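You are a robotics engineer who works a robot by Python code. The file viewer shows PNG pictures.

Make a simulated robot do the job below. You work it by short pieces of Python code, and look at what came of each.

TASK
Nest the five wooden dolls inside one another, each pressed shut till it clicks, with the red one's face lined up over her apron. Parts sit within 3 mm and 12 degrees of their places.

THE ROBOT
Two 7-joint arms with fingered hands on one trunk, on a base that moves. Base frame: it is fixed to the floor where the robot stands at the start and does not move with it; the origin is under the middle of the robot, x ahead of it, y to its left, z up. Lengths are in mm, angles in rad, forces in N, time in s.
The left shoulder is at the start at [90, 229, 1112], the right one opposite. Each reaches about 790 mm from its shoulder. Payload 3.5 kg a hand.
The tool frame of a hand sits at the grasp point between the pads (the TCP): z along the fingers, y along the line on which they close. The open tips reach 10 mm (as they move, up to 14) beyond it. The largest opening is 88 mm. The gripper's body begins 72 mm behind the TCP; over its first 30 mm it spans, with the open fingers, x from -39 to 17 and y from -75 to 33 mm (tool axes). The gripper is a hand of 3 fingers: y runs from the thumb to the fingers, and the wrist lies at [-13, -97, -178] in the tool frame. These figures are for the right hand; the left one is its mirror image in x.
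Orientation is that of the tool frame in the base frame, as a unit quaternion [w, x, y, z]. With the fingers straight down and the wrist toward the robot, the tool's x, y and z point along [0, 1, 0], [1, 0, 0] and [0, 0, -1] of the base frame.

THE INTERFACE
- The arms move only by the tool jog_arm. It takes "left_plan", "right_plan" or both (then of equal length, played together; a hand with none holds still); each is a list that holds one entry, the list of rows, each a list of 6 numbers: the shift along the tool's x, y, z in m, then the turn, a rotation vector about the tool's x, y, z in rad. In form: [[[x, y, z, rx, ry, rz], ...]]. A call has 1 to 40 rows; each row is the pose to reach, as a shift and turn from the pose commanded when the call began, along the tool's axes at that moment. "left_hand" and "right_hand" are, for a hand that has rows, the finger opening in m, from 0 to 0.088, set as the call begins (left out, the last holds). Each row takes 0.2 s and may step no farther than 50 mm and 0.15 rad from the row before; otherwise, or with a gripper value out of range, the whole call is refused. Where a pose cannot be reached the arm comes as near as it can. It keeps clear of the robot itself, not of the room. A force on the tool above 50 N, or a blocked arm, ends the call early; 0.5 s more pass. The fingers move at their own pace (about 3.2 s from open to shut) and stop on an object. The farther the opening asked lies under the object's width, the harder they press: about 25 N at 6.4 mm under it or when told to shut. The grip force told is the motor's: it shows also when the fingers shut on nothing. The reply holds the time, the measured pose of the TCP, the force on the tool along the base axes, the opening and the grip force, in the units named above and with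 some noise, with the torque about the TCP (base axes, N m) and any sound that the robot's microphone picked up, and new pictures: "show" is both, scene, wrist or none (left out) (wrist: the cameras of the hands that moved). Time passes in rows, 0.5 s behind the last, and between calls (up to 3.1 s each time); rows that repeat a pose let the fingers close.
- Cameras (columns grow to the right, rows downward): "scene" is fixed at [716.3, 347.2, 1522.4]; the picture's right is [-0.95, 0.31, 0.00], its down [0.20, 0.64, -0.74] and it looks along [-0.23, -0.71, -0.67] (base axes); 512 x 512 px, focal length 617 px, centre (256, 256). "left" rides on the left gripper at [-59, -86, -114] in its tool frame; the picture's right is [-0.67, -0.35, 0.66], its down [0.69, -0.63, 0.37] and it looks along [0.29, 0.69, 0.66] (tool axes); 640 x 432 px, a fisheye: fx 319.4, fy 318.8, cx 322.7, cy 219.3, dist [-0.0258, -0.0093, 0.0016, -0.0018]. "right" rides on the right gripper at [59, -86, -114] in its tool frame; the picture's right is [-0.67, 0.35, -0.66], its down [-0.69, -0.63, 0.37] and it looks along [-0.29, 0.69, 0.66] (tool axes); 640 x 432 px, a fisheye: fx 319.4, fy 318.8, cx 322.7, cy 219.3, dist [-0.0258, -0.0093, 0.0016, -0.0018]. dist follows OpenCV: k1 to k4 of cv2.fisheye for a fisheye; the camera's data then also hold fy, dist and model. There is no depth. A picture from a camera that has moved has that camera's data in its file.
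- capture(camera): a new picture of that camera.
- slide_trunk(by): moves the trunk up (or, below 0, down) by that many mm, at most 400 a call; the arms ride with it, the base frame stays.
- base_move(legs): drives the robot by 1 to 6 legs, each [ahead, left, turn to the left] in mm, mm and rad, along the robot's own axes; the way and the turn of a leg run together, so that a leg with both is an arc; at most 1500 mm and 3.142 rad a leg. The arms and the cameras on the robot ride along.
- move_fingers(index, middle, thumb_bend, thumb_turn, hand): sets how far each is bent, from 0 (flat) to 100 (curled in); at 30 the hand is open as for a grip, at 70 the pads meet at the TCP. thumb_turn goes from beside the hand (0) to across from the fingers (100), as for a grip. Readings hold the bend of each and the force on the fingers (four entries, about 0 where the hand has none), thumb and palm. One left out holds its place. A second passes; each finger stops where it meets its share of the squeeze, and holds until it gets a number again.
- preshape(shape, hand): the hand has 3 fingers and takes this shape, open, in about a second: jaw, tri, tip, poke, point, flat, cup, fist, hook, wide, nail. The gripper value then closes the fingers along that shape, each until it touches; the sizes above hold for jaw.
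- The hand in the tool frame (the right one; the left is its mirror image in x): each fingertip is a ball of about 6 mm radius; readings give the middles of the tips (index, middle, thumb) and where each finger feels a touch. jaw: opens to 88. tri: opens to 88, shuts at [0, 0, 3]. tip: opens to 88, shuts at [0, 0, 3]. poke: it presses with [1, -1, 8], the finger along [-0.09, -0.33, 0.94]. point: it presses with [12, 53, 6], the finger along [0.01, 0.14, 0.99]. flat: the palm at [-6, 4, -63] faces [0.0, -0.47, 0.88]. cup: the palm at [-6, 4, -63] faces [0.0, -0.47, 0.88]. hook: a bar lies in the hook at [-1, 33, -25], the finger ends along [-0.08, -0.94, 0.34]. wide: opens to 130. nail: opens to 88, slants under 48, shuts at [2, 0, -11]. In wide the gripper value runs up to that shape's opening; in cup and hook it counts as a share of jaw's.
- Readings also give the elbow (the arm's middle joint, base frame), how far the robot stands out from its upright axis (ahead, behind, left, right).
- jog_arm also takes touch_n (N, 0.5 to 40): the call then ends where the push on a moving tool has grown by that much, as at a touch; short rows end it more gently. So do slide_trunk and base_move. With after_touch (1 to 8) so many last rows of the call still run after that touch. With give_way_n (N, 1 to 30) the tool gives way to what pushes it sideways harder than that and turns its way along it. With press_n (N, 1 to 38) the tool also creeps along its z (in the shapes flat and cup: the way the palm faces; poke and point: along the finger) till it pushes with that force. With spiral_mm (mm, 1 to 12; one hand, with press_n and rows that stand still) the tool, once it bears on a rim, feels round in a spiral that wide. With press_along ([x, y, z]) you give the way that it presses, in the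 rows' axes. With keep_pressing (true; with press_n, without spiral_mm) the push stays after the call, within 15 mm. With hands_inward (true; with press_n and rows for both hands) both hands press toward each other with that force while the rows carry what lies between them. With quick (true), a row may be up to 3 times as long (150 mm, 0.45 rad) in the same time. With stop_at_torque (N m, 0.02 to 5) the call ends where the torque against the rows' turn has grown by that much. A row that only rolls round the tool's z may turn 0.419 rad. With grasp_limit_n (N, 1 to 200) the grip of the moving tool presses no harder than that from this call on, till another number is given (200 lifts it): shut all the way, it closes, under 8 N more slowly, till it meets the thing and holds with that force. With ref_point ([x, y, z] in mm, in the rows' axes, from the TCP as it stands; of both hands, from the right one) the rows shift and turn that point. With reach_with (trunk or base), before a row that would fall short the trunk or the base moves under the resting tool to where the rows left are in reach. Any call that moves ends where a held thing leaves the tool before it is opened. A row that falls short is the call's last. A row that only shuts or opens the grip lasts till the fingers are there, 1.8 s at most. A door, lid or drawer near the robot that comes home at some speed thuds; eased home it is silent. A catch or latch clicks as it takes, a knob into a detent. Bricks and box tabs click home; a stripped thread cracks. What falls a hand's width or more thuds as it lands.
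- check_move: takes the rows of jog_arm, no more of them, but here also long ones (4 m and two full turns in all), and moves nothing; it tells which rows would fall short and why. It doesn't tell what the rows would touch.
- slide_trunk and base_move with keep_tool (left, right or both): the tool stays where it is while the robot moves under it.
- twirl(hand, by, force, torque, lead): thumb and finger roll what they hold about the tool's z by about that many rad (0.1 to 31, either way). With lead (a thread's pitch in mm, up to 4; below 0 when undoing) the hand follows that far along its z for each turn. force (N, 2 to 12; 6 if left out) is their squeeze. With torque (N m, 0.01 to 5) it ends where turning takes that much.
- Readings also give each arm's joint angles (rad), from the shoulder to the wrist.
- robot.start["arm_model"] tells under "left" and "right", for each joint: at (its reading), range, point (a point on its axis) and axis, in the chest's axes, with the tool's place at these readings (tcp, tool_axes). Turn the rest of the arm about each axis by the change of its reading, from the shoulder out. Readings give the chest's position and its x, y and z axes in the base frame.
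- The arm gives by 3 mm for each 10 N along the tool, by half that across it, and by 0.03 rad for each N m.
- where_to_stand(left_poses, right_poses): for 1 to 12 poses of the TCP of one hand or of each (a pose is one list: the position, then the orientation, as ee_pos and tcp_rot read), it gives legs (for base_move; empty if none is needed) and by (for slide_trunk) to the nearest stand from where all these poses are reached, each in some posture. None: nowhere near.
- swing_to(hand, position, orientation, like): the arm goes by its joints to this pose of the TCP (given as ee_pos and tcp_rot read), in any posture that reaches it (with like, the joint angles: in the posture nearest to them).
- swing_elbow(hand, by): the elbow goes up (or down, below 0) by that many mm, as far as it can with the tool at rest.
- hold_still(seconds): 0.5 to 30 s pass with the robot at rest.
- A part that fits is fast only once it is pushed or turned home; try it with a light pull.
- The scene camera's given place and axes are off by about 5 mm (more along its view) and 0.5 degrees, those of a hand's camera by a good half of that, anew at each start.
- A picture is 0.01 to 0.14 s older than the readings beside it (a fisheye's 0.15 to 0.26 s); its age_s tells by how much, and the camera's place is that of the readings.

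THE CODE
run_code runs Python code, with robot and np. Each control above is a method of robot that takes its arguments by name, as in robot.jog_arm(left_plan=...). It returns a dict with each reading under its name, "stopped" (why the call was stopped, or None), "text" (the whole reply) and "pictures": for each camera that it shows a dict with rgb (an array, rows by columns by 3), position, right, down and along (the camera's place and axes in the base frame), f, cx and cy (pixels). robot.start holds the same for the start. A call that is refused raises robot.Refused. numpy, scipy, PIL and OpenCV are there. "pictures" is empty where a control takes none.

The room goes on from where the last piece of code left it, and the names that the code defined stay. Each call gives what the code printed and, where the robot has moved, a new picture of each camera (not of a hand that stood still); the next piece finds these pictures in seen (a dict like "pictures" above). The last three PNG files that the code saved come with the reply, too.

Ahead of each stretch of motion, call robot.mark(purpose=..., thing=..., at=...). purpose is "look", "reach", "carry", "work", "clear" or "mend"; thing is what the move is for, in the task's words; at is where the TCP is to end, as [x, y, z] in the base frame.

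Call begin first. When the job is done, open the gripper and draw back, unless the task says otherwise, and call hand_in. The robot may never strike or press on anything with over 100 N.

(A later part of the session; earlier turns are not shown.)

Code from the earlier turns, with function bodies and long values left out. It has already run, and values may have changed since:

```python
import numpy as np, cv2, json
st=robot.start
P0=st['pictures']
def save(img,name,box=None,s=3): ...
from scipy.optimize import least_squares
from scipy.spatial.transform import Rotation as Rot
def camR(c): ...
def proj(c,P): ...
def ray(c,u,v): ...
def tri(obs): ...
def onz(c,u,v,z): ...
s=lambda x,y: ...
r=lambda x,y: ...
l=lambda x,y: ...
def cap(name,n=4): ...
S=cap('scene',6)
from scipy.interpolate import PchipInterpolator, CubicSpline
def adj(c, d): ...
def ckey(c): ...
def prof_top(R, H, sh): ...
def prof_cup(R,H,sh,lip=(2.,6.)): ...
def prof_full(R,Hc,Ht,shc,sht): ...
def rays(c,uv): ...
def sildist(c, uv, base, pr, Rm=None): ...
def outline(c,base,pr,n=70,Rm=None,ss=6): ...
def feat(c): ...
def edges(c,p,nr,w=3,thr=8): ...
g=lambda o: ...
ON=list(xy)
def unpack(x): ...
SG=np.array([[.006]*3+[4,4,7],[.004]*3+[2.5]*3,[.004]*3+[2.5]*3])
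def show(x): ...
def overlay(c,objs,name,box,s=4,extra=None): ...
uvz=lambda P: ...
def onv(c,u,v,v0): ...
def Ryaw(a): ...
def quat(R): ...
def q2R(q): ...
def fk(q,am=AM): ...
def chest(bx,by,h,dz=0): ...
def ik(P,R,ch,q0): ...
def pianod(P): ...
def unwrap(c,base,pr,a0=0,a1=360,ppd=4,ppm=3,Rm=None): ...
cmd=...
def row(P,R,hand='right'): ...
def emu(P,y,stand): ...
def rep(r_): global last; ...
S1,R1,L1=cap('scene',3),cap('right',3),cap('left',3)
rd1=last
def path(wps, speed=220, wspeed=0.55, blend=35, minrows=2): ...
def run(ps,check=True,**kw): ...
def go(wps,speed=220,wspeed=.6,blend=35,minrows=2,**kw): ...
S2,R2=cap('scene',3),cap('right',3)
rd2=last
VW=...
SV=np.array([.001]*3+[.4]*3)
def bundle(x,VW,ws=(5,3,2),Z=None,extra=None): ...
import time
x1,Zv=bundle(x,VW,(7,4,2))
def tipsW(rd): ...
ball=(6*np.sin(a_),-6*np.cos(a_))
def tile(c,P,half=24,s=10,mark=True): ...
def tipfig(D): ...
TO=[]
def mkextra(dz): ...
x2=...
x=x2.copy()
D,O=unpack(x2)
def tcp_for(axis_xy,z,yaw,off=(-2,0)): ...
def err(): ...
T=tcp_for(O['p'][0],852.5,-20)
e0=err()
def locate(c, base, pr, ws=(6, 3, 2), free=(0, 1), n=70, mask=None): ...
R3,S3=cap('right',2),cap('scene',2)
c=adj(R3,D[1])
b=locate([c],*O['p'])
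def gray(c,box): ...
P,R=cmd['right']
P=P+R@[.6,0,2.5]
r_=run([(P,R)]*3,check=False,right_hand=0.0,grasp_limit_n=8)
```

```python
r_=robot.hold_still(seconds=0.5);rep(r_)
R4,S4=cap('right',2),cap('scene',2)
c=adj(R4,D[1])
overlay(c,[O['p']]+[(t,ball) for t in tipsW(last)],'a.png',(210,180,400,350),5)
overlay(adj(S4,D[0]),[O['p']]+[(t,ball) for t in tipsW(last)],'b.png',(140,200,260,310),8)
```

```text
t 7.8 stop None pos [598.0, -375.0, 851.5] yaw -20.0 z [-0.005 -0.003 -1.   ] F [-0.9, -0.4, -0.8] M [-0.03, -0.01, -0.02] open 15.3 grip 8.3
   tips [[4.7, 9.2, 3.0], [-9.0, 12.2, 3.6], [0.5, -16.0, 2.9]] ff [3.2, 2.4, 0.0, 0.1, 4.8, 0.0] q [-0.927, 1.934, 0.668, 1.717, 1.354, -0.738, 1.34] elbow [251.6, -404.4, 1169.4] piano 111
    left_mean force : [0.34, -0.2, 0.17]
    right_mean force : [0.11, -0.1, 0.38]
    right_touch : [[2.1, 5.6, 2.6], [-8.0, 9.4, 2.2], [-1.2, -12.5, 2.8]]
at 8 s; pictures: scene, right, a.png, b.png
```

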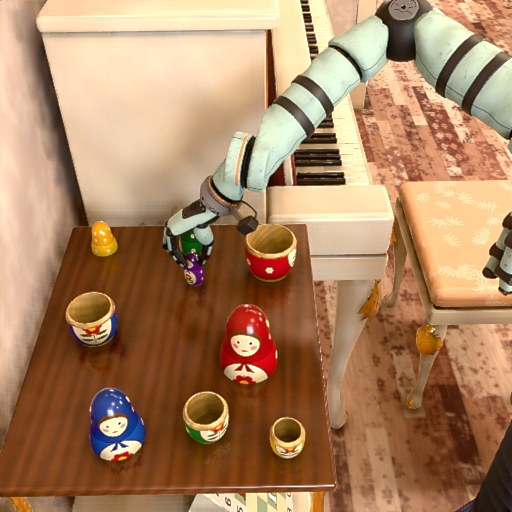

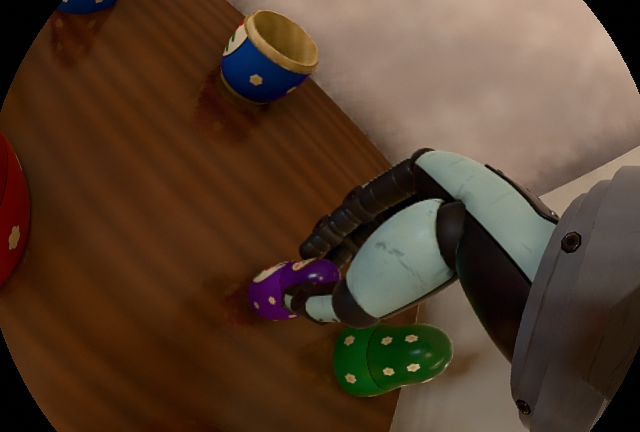

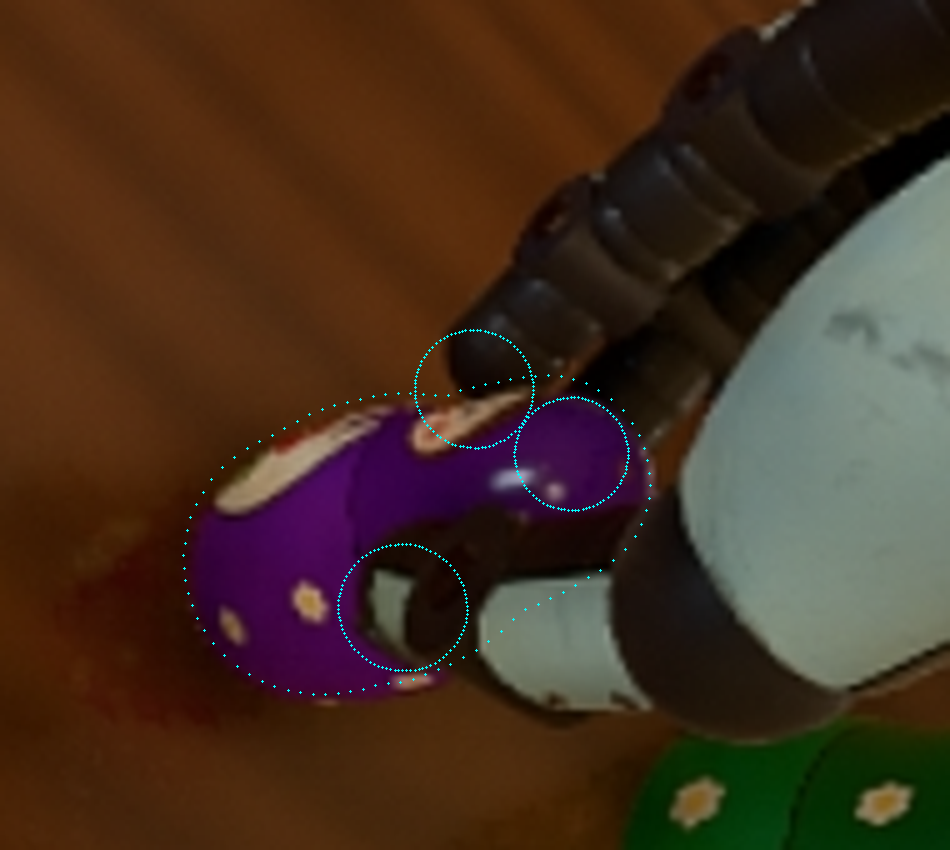

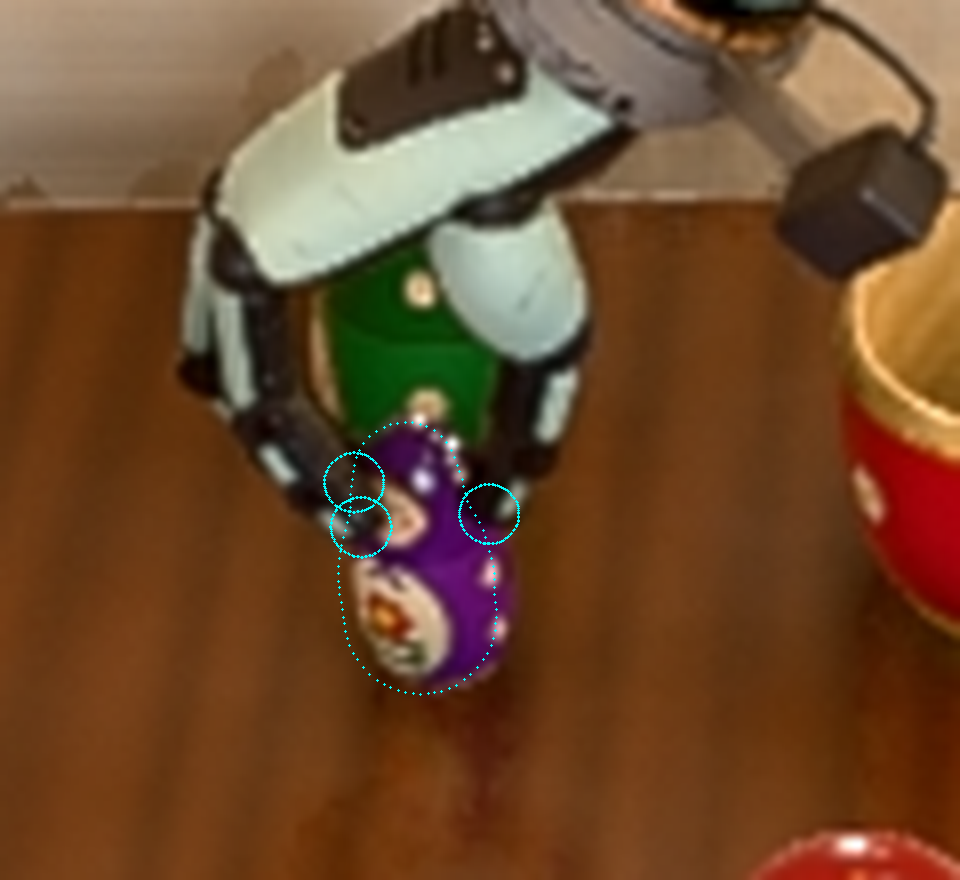

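```python
rd4=last
T=tcp_for(O['yc'][0],900,10,(-4,-1.5))
robot.mark(purpose='carry',thing='smallest (purple) doll into the yellow bottom half',at=[round(T[0],1),round(T[1],1),856])
P=cmd['right'][0]
r_=go([(P+[0,0,60],-20),(P+[-3,70,128],-14),(T+[4,-50,80],6),(T+[0,0,40],10),(T,10)],speed=230,blend=45)
R5,S5,L5=cap('right',2),cap('scene',2),cap('left',2);rd5=last
def held(off): 
    R=q2R(last['right_tcp_rot']);return np.array(last['right_ee_pos'])+R@off
hp=held([-4,-1.5,48])
overlay(adj(R5,D[1]),[(hp,O['p'][1]),O['yc'],O['gc']],'a.png',(170,180,400,370),5)
overlay(adj(S5,D[0]),[(hp,O['p'][1]),O['yc']],'b.png',(240,350,350,470),8)
```

```text
t 10.6 stop None pos [557.1, -42.6, 900.1] yaw 10.1 z [-0.002 -0.006 -1.   ] F [0.5, 0.5, -1.2] M [-0.04, 0.0, 0.0] open 14.2 grip 8.1
   tips [[5.4, 8.2, 3.5], [-9.0, 12.2, 3.6], [0.1, -15.3, 2.3]] ff [3.9, 4.2, 0.1, 0.0, 6.9, 0.0] q [-0.833, 2.449, 0.929, 2.14, 1.337, -0.979, 1.817] elbow [353.6, -296.0, 1227.6] piano 207
    right_touch : [[3.6, 5.7, 2.7], [-8.1, 8.6, 2.6], [-0.1, -11.6, 3.3]]
    right joints allow a turn about the tool's z of : [0.524, -0.524]
at 11 s; pictures: scene, right, a.png, b.png
```

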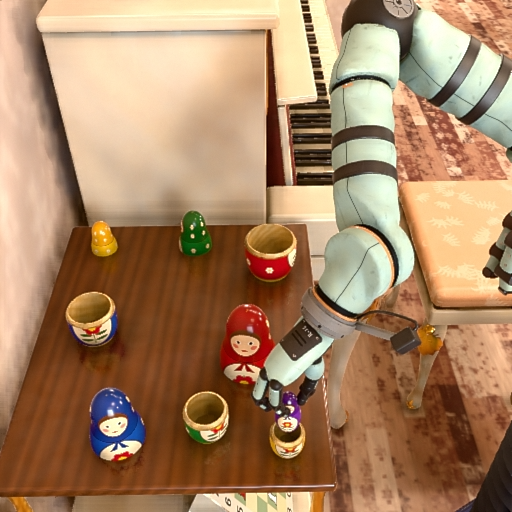

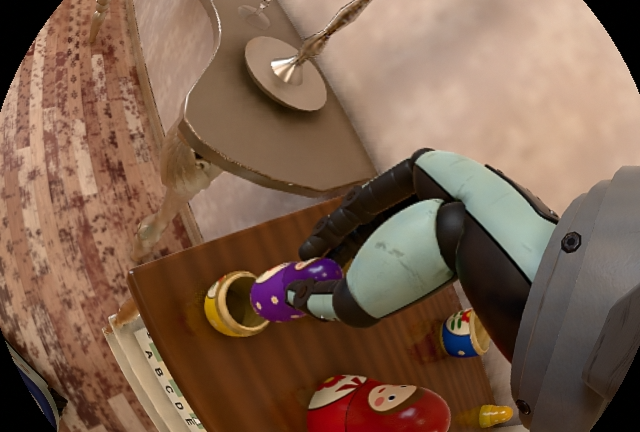

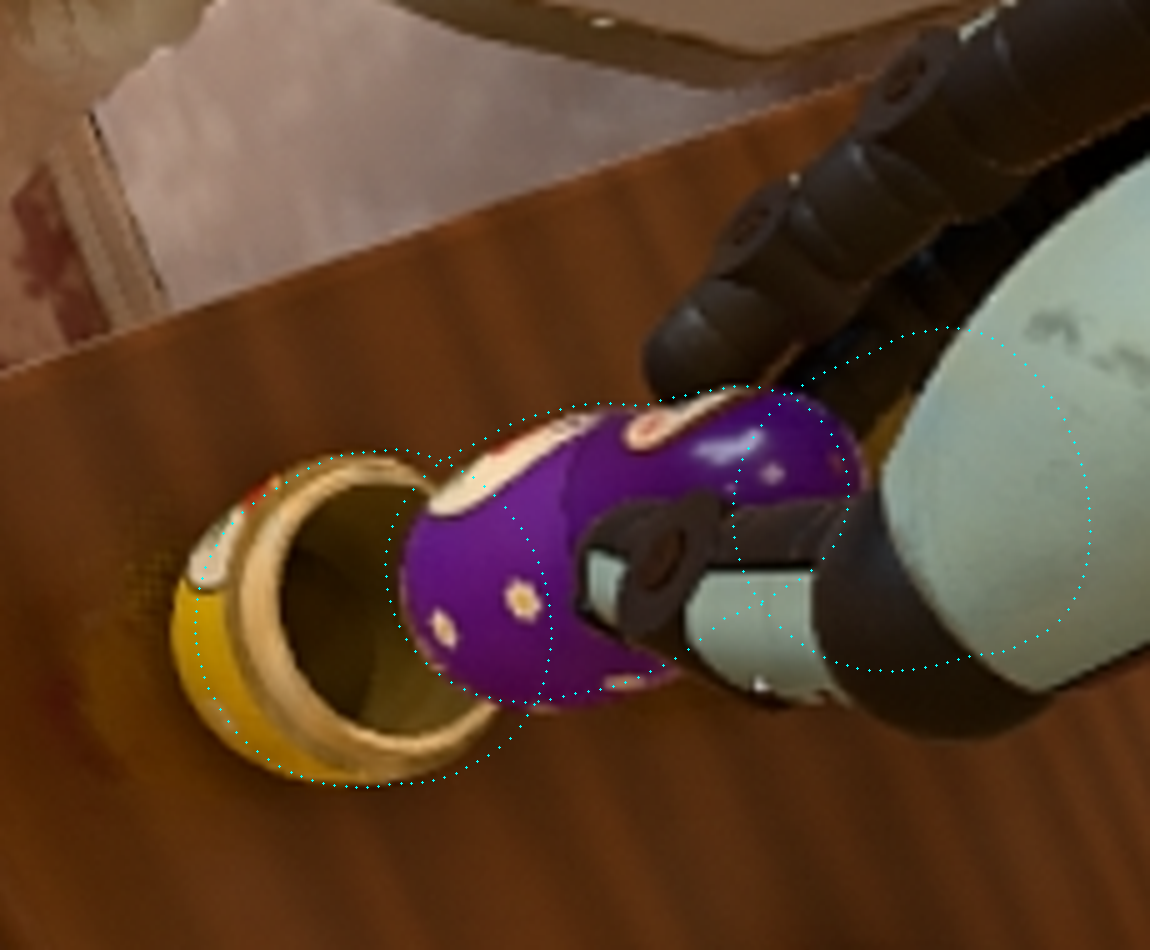

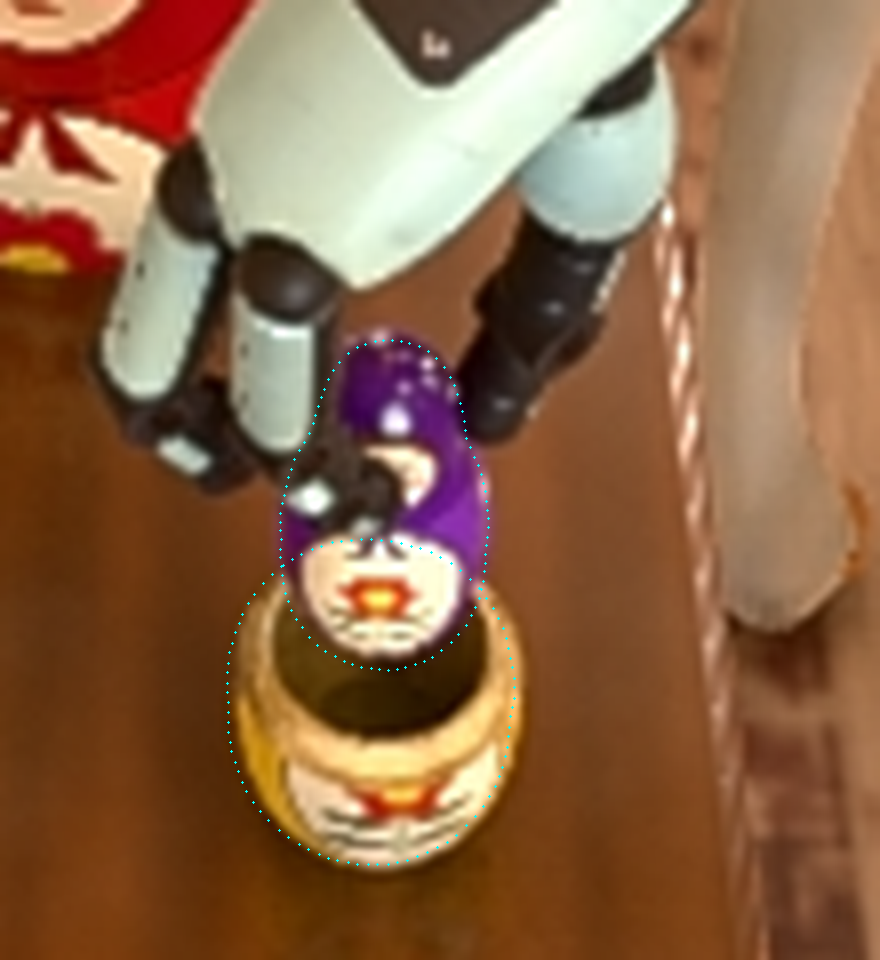

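```python
PM={};PR={}
def setp(n,v,sg=None,mu=None):
    PM[n]=np.array(v,float).ravel().copy();PR[n]=(PM[n].copy() if mu is None else np.zeros_like(PM[n])+mu,np.ones_like(PM[n])*(50 if sg is None else np.array(sg)))
for i in range(3): setp('cam%d'%i,D[i],SG[i],0)
setp('zt',x2[18])
for i,k in enumerate(ON): setp(k,x2[19+2*i:21+2*i])
for j,k in enumerate('rbgyp'): setp('sz'+k,[x2[37+j],x2[42+j],x2[47+j]],[5,5 if k!='p' else .5,5])
setp('shc',[.66,.92,.99],.05);setp('lip',[2.5,6,5.5],[1,1.5,1.5])
setp('sht',x2[55:62],.05)
def prof_cup2(R,H,sh,lip):
    tt=np.linspace(0,1,24); r=R*CubicSpline([0,.33,.66,1],np.r_[sh,1])(tt)
    return np.r_[r,R-lip[0],R-lip[0],R-lip[0]-1.2],np.r_[H*tt,H+.01,H+lip[1]-2,H+lip[1]]
def shape(k,p=None):
    p=p or PM;R,Hc,Ht=p['sz'+k[0]]
    return prof_cup2(R,Hc,p['shc'],p['lip']) if k[1:]=='c' else prof_top(R,Ht,p['sht']) if k[1:]=='t' else prof_full(R,Hc,Ht,p['shc'],p['sht'])
def rim(k,p=None):
    p=p or PM;R,Hc,Ht=p['sz'+k[0]];return np.array([R-p['lip'][2]]*2),np.array([0,.01])+Hc+p['lip'][1]
def pose(n,p=None):
    p=p or PM;v=p[n]
    if len(v)==2:return np.r_[v,p['zt']],None
    return v[:3],Rot.from_rotvec([v[3],v[4],0]).as_matrix()
VS={}
def addview(n,c,ci,objs):
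    feat(c);VS[n]=dict(c=c,ci=ci,objs=[(o,o) if isinstance(o,str) else o for o in objs],E=None);setp('v'+n,np.zeros(6),SV*(1 if ci else .01),0)
def vcam(n,p=None):
    p=p or PM;return adj(VS[n]['c'],p['cam%d'%VS[n]['ci']]+p['v'+n])
def handmask(c):
    # pale green or dark grey parts of the robot
    if 'hm' not in c:
        I=np.asarray(c['rgb'],float);s_=I.sum(-1)+1;r,g,b=[I[...,i]/s_ for i in range(3)]
        m=((g>r-.015)&(g<.42)&(b>.22)&(b<.36)&(r>.24))
        m=cv2.morphologyEx(m.astype(np.uint8),cv2.MORPH_OPEN,np.ones((4,4)));c['hm']=cv2.dilate(m,np.ones((9,9)))>0
        if 'poly' in c:
            m=c['hm'].astype(np.uint8);[cv2.fillPoly(m,[np.array(q,np.int32)],1) for q in c['poly']];c['hm']=m>0
    return c['hm']
def getE(n,w):
    v=VS[n];c=vcam(n);H,W=c['rgb'].shape[:2];E=[];hm=handmask(v['c'])
    ob=[(k,pn,*pose(pn)) for k,pn in v['objs']]
    for k,pn,b,Rm in ob:
        for fn in([shape,rim] if k[1:]=='c' else [shape]):
            p,nr=outline(c,b,fn(k),n=56 if fn is shape else 32,Rm=Rm);ok=(p[:,0]>5)&(p[:,1]>5)&(p[:,0]<W-5)&(p[:,1]<H-5)
            if c.get('model'): ok&=np.hypot(p[:,0]-c['cx'],p[:,1]-c['cy'])<325
            p,nr=p[ok],nr[ok]
            if not len(p):continue
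            ok=~hm[p[:,1].astype(int),p[:,0].astype(int)]
            for k2,pn2,b2,Rm2 in ob:
                if pn2!=pn and np.linalg.norm(b2-c['position'])<np.linalg.norm(b-c['position']): ok&=sildist(c,p,b2,shape(k2),Rm2)>2.5
            if ok.sum():
                e=edges(c,p[ok],nr[ok],w,thr=6)
                if len(e):E.append((k,pn,fn,e))
    v['E']=E
def solve(views,free=None,iters=4):
    ns=[n for n in PM if (free is None or n in free)];ix={};o=0
    for n in ns: ix[n]=np.arange(o,o+len(PM[n]));o+=len(PM[n])
    for it in range(iters):
        A=np.zeros((o,o));b=np.zeros(o);tot=[]
        for n in ns: w=1/PR[n][1]**2;A[ix[n],ix[n]]+=w;b[ix[n]]-=w*(PM[n]-PR[n][0])
        terms=[]
        for vn in views:
            for k,pn,fn,e in VS[vn]['E']:
                dep=['cam%d'%VS[vn]['ci'],'v'+vn,pn,'zt','sz'+k[0]]+(['lip'] if fn is rim else ['shc','lip'] if k[1:]=='c' else ['sht'] if k[1:]=='t' else ['shc','sht'])
                terms.append((dep,lambda p,vn=vn,k=k,pn=pn,fn=fn,e=e:sildist(vcam(vn,p),e,pose(pn,p)[0],fn(k,p),pose(pn,p)[1])/.5,True))
        for c,ci,P,uv,sg in TO: terms.append((['cam%d'%ci,'tipdz'],lambda p,c=c,ci=ci,P=P,uv=uv,sg=sg:(proj(adj(c,p['cam%d'%ci]),P+[0,0,p['tipdz'][0]])[0]-uv)/sg,False))
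        terms+=XT
        for dep,fn,rob in terms:
            dep=[d for d in dep if d in ix]
            if not dep:continue
            r0=fn(PM);J=[];I=[]
            for d in dep:
                for j in range(len(PM[d])):
                    h=min(PR[d][1][j],2)*.01;p=dict(PM);p[d]=PM[d].copy();p[d][j]+=h;J.append((fn(p)-r0)/h);I.append(ix[d][j])
            J=np.array(J).T;w=.25/(1+r0**2) if rob else np.ones(len(r0))
            if rob:tot+=list(abs(r0)*.5)
            A[np.ix_(I,I)]+=J.T@(J*w[:,None]);b[I]-=J.T@(w*r0)
        d=np.linalg.solve(A,b)
        for n in ns: PM[n]+=d[ix[n]]
    sd=np.sqrt(np.diag(np.linalg.inv(A)));return np.median(tot),{n:sd[ix[n]] for n in ns}
XT=[];setp('tipdz',2,2)
def fit(views,free=None,ws=(3,2),redo=None):
    for w in ws:
        for n in views:
            if redo is None or n in redo or VS[n]['E'] is None: getE(n,w if VS[n]['ci']==1 else min(w,2.5))
        m,sd=solve(views,free)
    print('median px',round(m,2));return sd
def dump(ns=None,sd=None):
    for n in ns or [n for n in PM if n[0]!='v']: print(n,PM[n].round(4 if n[:3] in('cam','sht','shc') or len(PM[n])==5 else 1),'' if sd is None or n not in sd else sd[n].round(3 if len(PM[n])>3 else 1))
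for n,v in zip(['S','R0','L0','R1','L1','R2'],VW): addview(n,v[0],v[1],v[2])
addview('R3',R3,1,['p','bc','gt','rt'])
setp('hp',[*(hp+[0,-1,1]),0,0],[10,10,10,.1,.1])
R5['poly']=[[(283,275),(330,268),(340,245),(420,200),(420,330),(330,325),(283,310)],[(295,260),(300,225),(380,170),(400,230),(335,258)]]
S5['poly']=[[(250,380),(283,380),(284,405),(290,416),(270,416),(250,410)],[(297,385),(315,385),(305,406),(297,406)]]
addview('R5',R5,1,['yc',('p','hp'),'rt','bc','yt']);addview('S5',S5,0,['yc',('p','hp')])
t0=time.time();sd=fit(list(VS),ws=(5,3,2));dump(sd=sd);print(time.time()-t0)
def ov(n,name,box,s=5):
    v=VS[n];ob=[]
    for k,pn in v['objs']:
        b,Rm=pose(pn);ob.append((b,shape(k),Rm))
        if k[1:]=='c':ob.append((b,rim(k),Rm))
    overlay(vcam(n),ob,name,box,s)
ov('R5','a.png',(170,180,400,370));ov('S5','b.png',(240,350,350,470),8);save(L5['rgb'],'c.png',(480,130,640,290),5)
```

```text
median px 0.26
cam0 [-0.0033 -0.      0.0064 -4.7778  2.499   3.1453] [0.002 0.002 0.001 1.587 1.651 1.454]
cam1 [ 0.0021 -0.003   0.0042  0.4732  2.9388 -3.3493] [0.001 0.001 0.001 0.884 0.623 0.934]
cam2 [-0.0035 -0.0003 -0.0084  1.3493 -1.3594 -0.3338] [0.002 0.002 0.002 1.295 1.155 1.188]
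zt [802.3] [1.3]
rc [ 466.3 -368.6] [0.5 0.5]
bc [ 763.4 -316.8] [0.6 0.7]
gc [ 645.4 -103.8] [0.6 0.6]
yc [554.8 -46.8] [0.6 0.6]
rt [ 559.8 -196. ] [0.5 0.5]
bt [ 759.  -130.5] [0.7 0.7]
gt [ 572.  -468.2] [0.5 0.6]
yt [ 724.4 -510.6] [0.6 0.7]
p [ 596.3 -377.3] [0.5 0.6]
szr [ 41.9  62.1 101.5] [0.1 0.6 0.9]
szb [35.4 51.6 89.4] [0.1 0.5 0.9]
szg [28.9 42.6 71. ] [0.1 0.5 0.7]
szy [22.3 31.4 54.6] [0.1 0.5 0.6]
szp [15.5 23.2 40. ] [0.1 0.5 0.7]
shc [0.6221 0.943  0.9868] [0. 0. 0.]
lip [3.6 6.3 5.2] [0.3 0.3 0.1]
sht [0.9609 0.8785 0.7554 0.7072 0.662  0.5915 0.4259] [0.005 0.006 0.01  0.007 0.007 0.008 0.021]
tipdz [1.6] [1.2]
hp [555.3714 -49.8337 853.0034  -0.0509   0.0111] [0.694 0.69  1.38  0.018 0.015]
16.740995407104492
at 11 s; pictures: a.png, b.png, c.png
```

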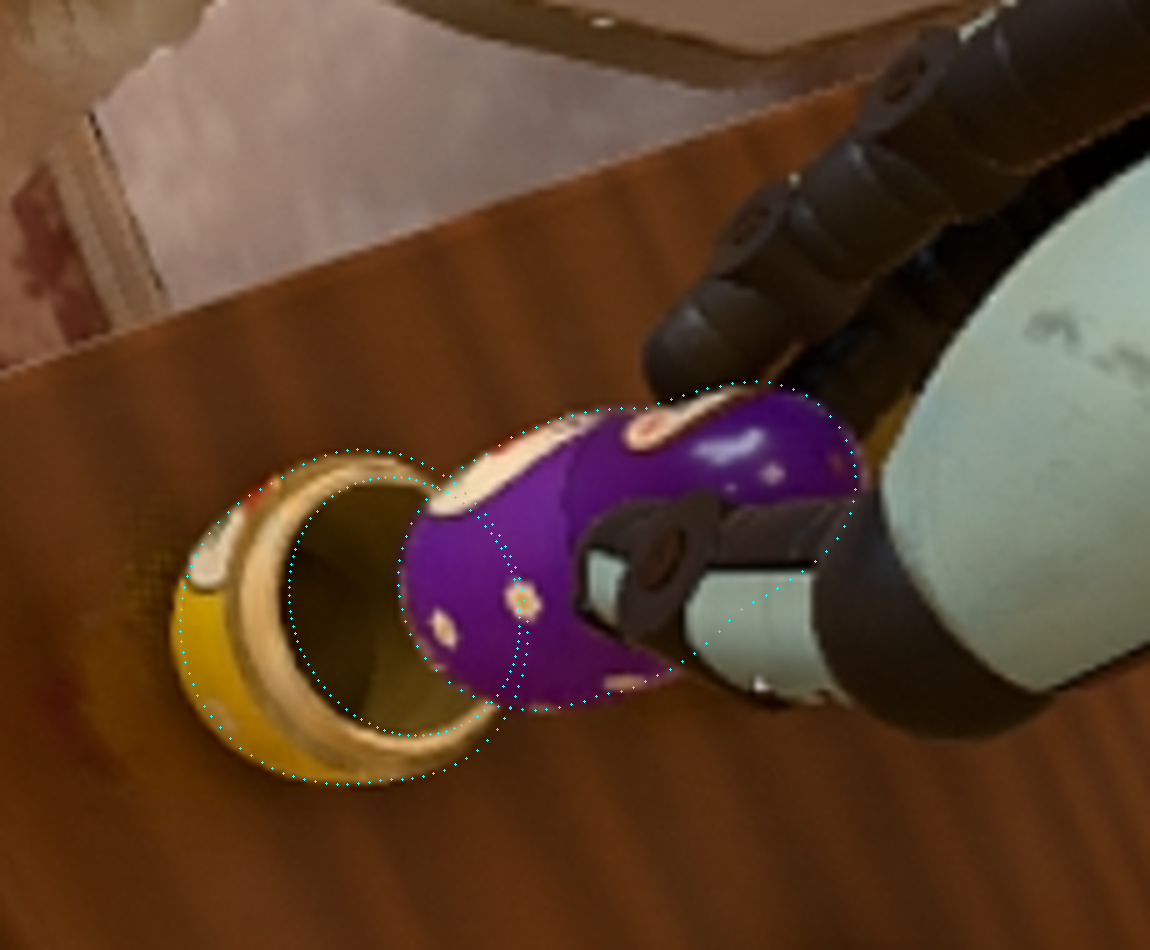

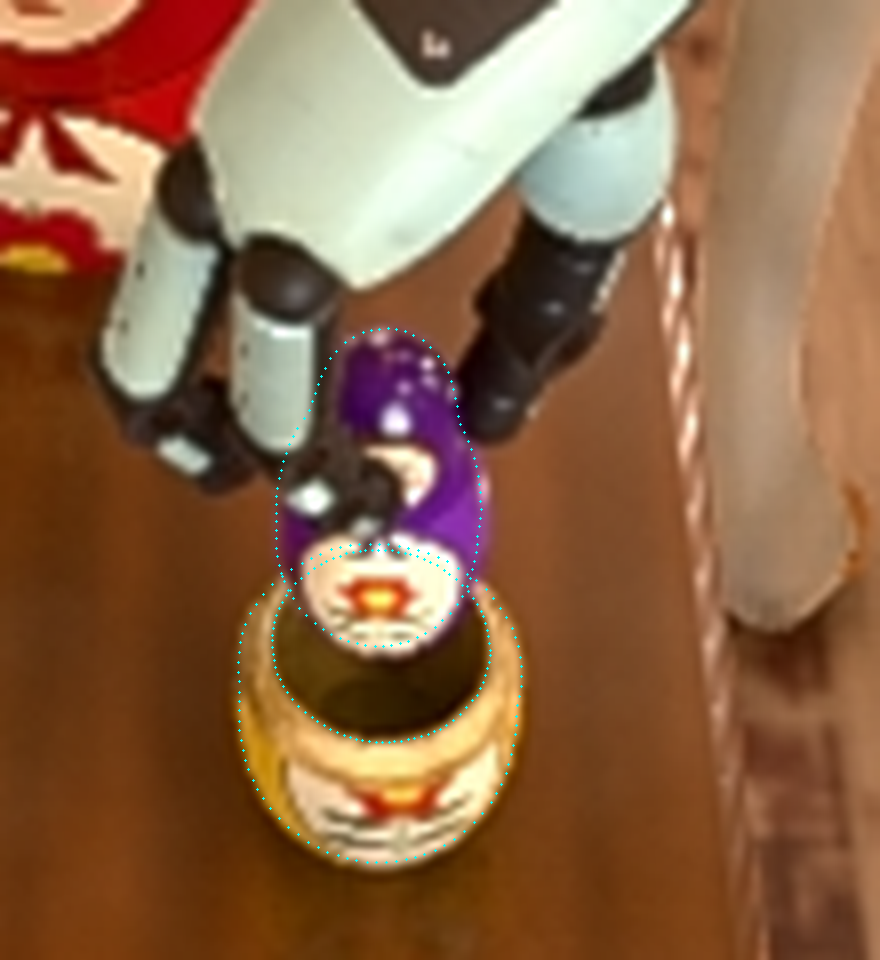

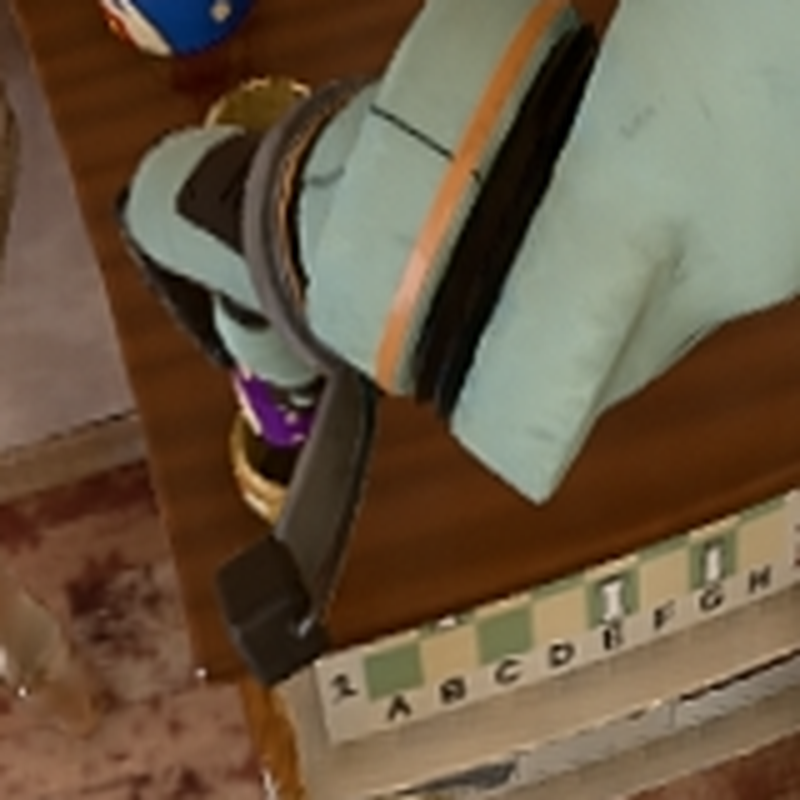

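```python
def place_pose(b,Rm,target,frac=1.):
    # commanded pose that takes the held thing (base b, tilt Rm) upright to target
    Rc=Rot.from_rotvec(-frac*Rot.from_matrix(Rm).as_rotvec()).as_matrix()
    Pm=np.array(last['right_ee_pos']);Pn=np.array(target)+Rc@(Pm-b)
    return cmd['right'][0]+(Pn-Pm),Rc@cmd['right'][1]
Pt,Rt=place_pose(np.array([555.1,-49.4,852.5]),pose('hp')[1],[554.5,-46.8,806],.7);print(Pt)
r_=run([(Pt+[0,0,h],Rt) for h in(40,34,29,24,19,14,10,6,3,1,-1,-3)],touch_n=2.5)
R6,S6=cap('right',2),cap('scene',2)
save(R6['rgb'],'a.png',(170,180,400,370),5);save(S6['rgb'],'b.png',(240,360,350,470),8)
```

```text
[556.69306787 -42.79613219 853.72602047]
t 13.6 stop stopped in row 12 (right hand): the force on the tool changed by as much as was asked; the commanded pose now lies on the row's line, as far along as the tool got pos [555.8, -42.0, 856.0] yaw 10.1 z [ 0.002  0.037 -0.999] F [0.0, 1.1, 0.2] M [0.01, 0.0, 0.03] open 12.7 grip 8.3
   tips [[5.4, 8.2, 3.5], [-10.0, 12.1, 2.7], [0.8, -15.6, 2.5]] ff [3.9, 4.5, 0.0, 0.0, 6.9, 0.1] q [-0.974, 2.485, 0.915, 2.128, 1.091, -0.897, 1.974] elbow [366.6, -290.2, 1205.8] piano 204
    right_touch : [[3.0, 5.3, 3.1], [-8.0, 7.3, 3.2], [0.6, -10.4, 3.3]]
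    right joints allow a turn about the tool's z of : [0.349, -0.524]
    stopped in row 12 (right hand) : the force on the tool changed by as much as was asked; the commanded pose now lies on the row's line, as far along as the tool got
at 14 s; pictures: scene, right, a.png, b.png
```

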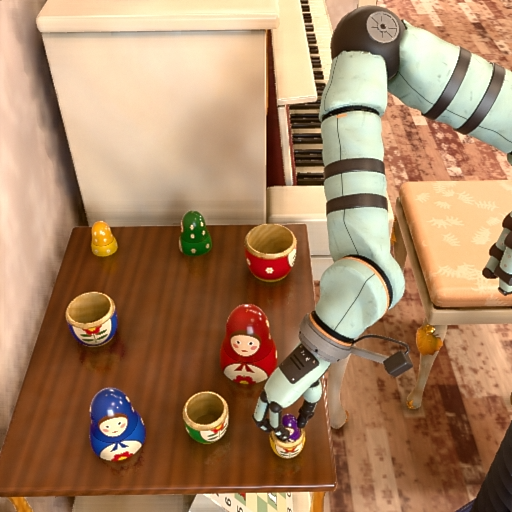

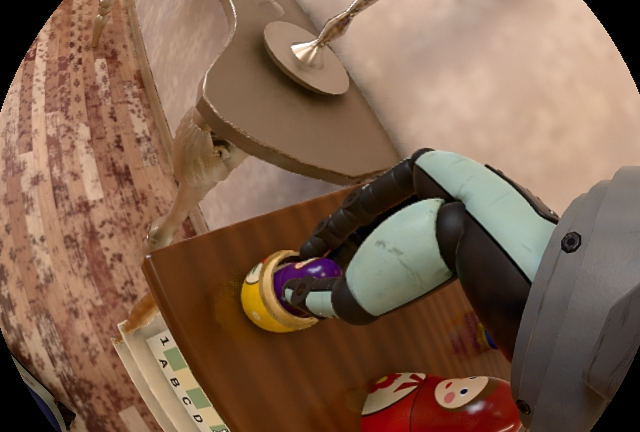

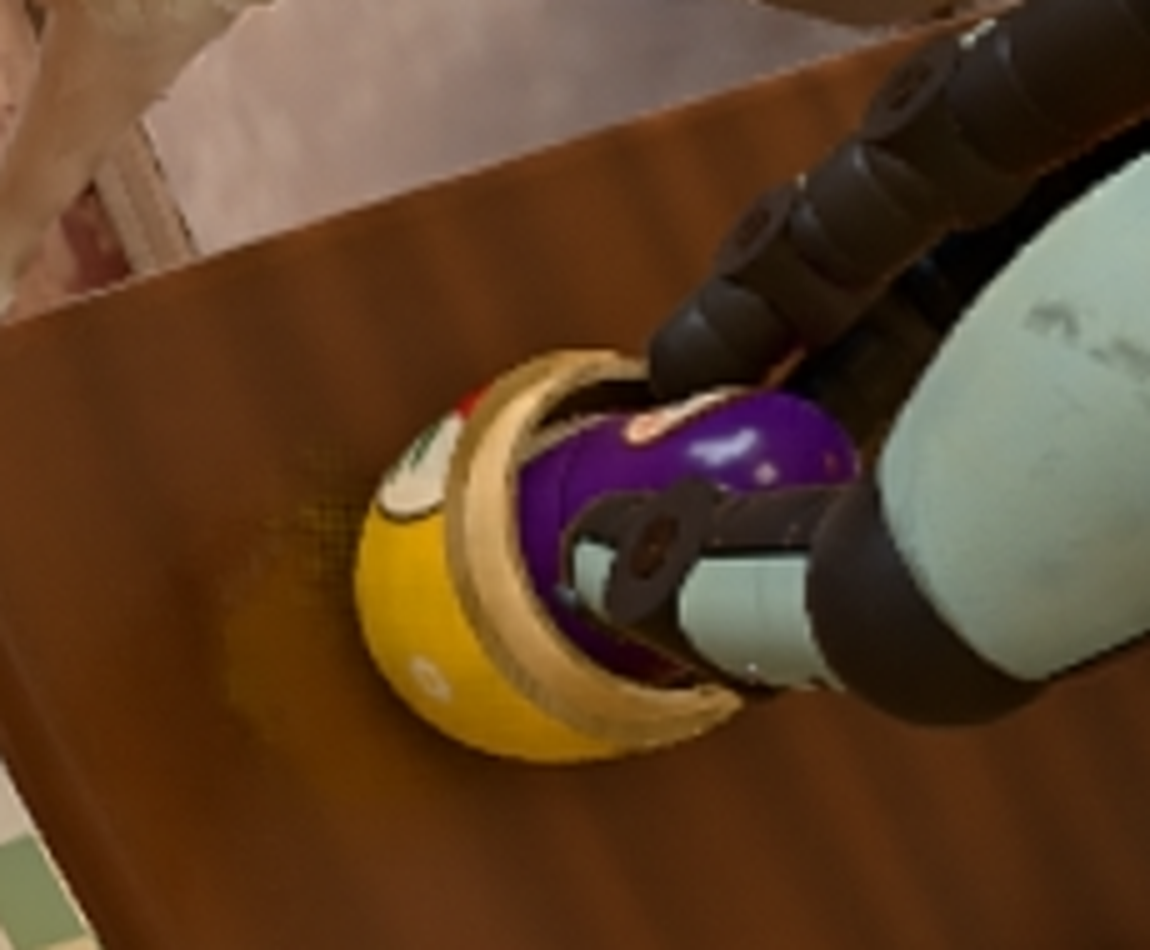

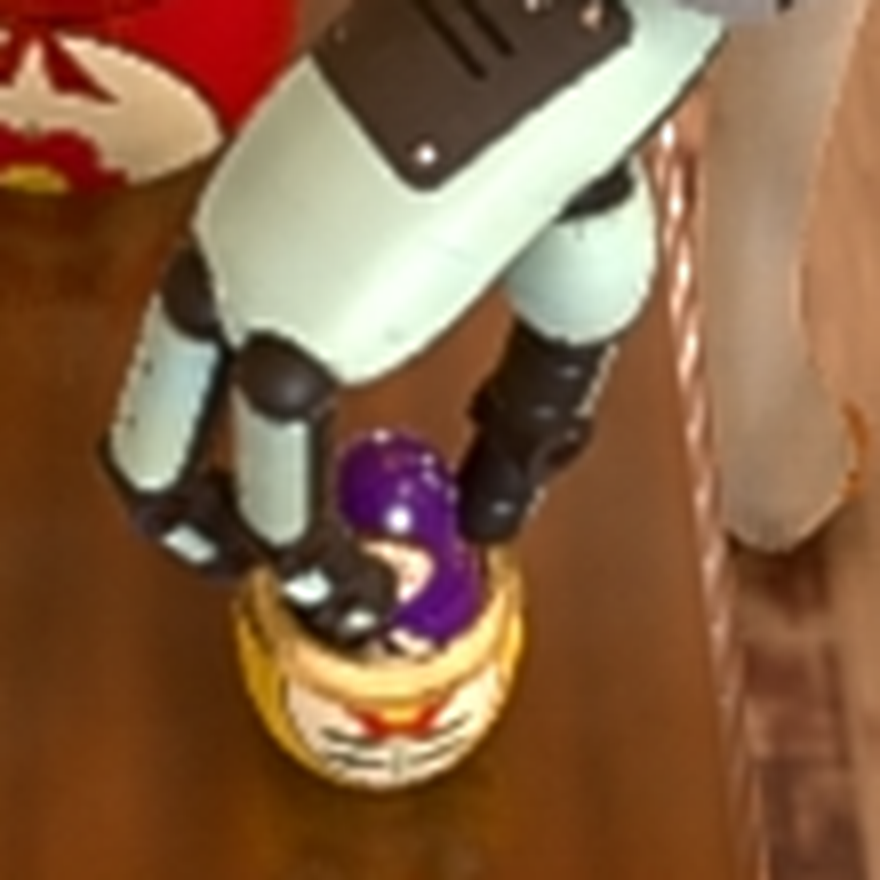

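```python
cmd['right'][0]=np.r_[Pt[:2],last['right_ee_pos'][2]]
P,R=cmd['right']
robot.mark(purpose='clear',thing='smallest (purple) doll',at=P.round(1).tolist())
r_=run([(P,R)],check=False,right_hand=0.030)
T=tcp_for(PM['yt'],839.5,-30,(-1,-1.3))
robot.mark(purpose='reach',thing='yellow top half',at=T.round(1).tolist())
r_=go([(P+[0,0,50],10),(P+[20,-60,100],4),(T+[-25,60,90],-27),(T+[0,0,45],-30),(T+[0,0,8],-30)],speed=240,blend=45,right_hand=0.050)
def look(n,robjs,sobjs=None,rpoly=None,spoly=None):
    c=cap('right',2)
    if rpoly:c['poly']=rpoly
    addview('R'+n,c,1,robjs);VS['R'+n]['rd']=last
    c=cap('scene',2)
    if spoly:c['poly']=spoly
    addview('S'+n,c,0,sobjs or [])
def intool(b): return (q2R(last['right_tcp_rot']).T@(np.array(b)-last['right_ee_pos'])).round(1)
look('7',['yt'])
setp('t1',PM['yt'],5);VS['R7']['objs']=[('yt','t1')]
fit(['R7'],['t1'],(5,3,2));print(PM['t1'],PM['yt'],intool([*PM['t1'],836]),err())
ov('R7','a.png',(220,180,420,360));save(VS['S7']['c']['rgb'],'b.png',(240,380,340,470),8)
```

```text
t 15.5 stop None pos [554.7, -43.3, 856.6] yaw 10.1 z [ 0.001  0.036 -0.999] F [-0.4, 0.1, 0.0] M [0.01, 0.05, -0.03] open 27.7 grip 0.1
   tips [[4.5, 19.9, 3.2], [-9.8, 20.0, 2.5], [0.0, -22.8, 3.0]] ff [0.0, 0.1, 0.1, 0.0, 0.0, 0.1] q [-0.977, 2.485, 0.915, 2.126, 1.087, -0.895, 1.976] elbow [366.6, -290.2, 1205.8] piano 204
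    left_mean force : [-0.13, -0.02, -0.28]
    right_mean force : [-0.15, 0.14, -0.03]
    right joints allow a turn about the tool's z of : [0.349, -0.524]
NOT RUN right hand would fall short: row 13, 14, 15 (row 13: joint 1, 5 at its end (1 is at the shoulder); short by 30.0 mm and 0.017 rad; another posture of the arm reaches the last pose; with reach_with the robot looks for a place from which the rows are in reach)
median px 0.37
[ 724.51120778 -512.10603138] [ 724.40257418 -510.60245046] [-491.7   85.2    4.1] [-1.99306787 -0.50386781  0.6       ]
at 15 s; pictures: scene, right, a.png, b.png
```

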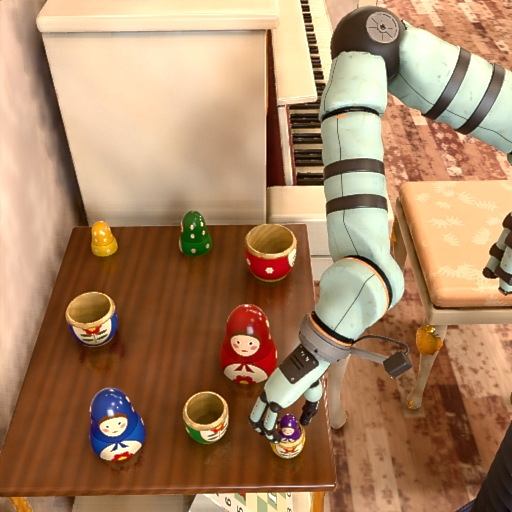

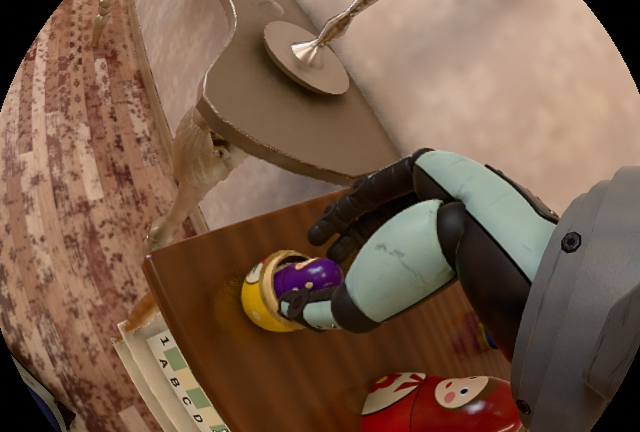

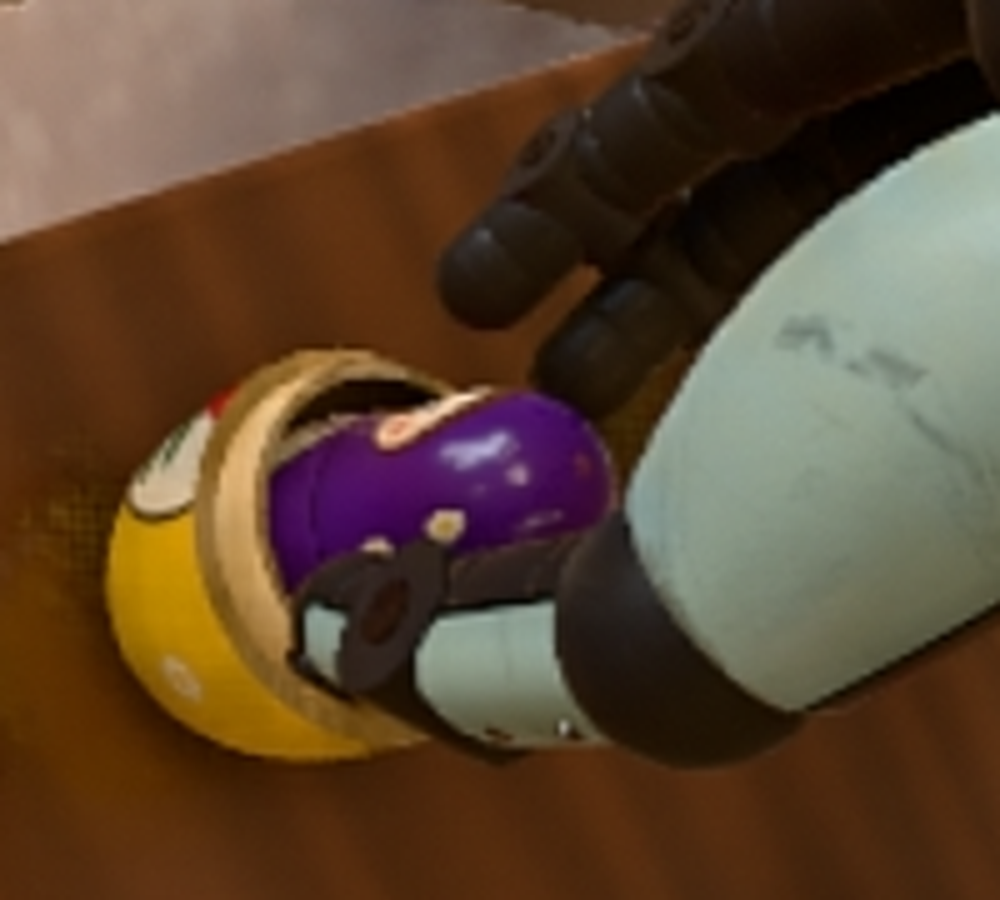

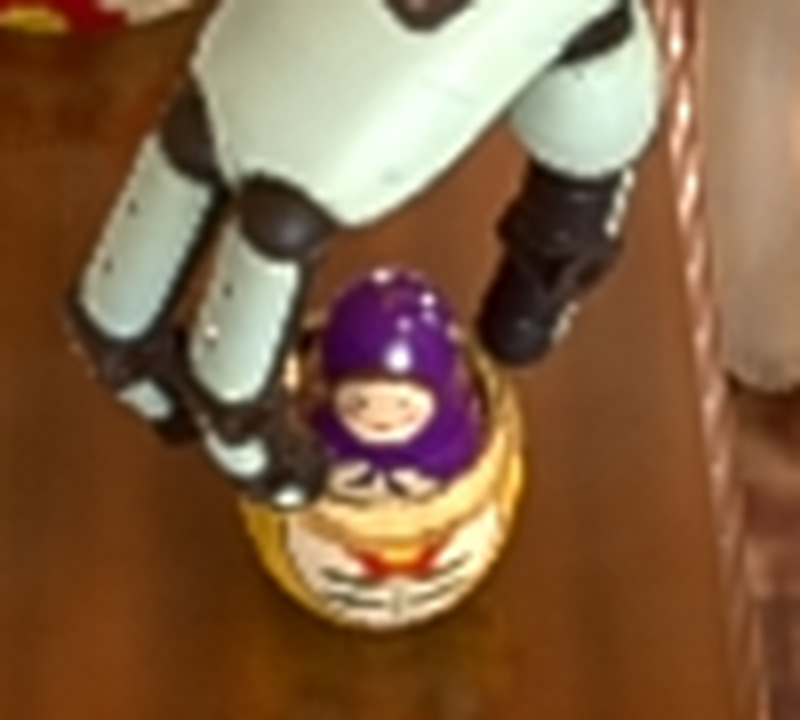

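```python
del VS['R7'],VS['S7']
def chk(wps,**kw): return robot.check_move(right_plan=[[row(*p) for p in path(wps,**kw)]])['text'].split('\n')[0][:170]
for y in(-17,-25,-35,-40,-45,-50,-60):
    T=tcp_for(PM['yt'],839.5,y,(-1,-1.3))
    print(y,chk([(P+[0,0,50],10),(P+[20,-60,100],0),(T+[-25,60,90],y),(T+[0,0,45],y),(T-[0,0,3],y)],speed=240,blend=45))
```

```text
-17 right hand would fall short: row 12, 13, 14, 15 (row 12: joint 1, 5 at its end (1 is at the shoulder); short by 7.0 mm and 0.0 rad; another posture of the arm reaches the
-25 right hand would fall short: row 13, 14, 15 (row 13: joint 1, 5 at its end (1 is at the shoulder); short by 43.0 mm and 0.0 rad; another posture of the arm reaches the la
-35 right hand would fall short: row 13, 14, 15 (row 13: joint 1, 5 at its end (1 is at the shoulder); short by 35.0 mm and 0.0 rad; another posture of the arm reaches the la
-40 right hand would fall short: row 13, 14, 15 (row 13: joint 1, 2, 5 at its end (1 is at the shoulder); short by 34.0 mm and 0.0 rad; another posture of the arm reaches the
-45 right hand would fall short: row 13, 14, 15 (row 13: joint 1, 2 at its end (1 is at the shoulder); short by 35.0 mm and 0.0 rad; another posture of the arm reaches the la
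-50 right hand would fall short: row 13, 14, 15 (row 13: joint 1, 2 at its end (1 is at the shoulder); short by 36.0 mm and 0.0 rad; another posture of the arm reaches the la
-60 right hand would fall short: row 14, 15, 16, 17 (row 14: joint 1, 2 at its end (1 is at the shoulder); short by 5.0 mm and 0.0 rad; another posture of the arm reaches the
at 15 s; pictures: scene
```

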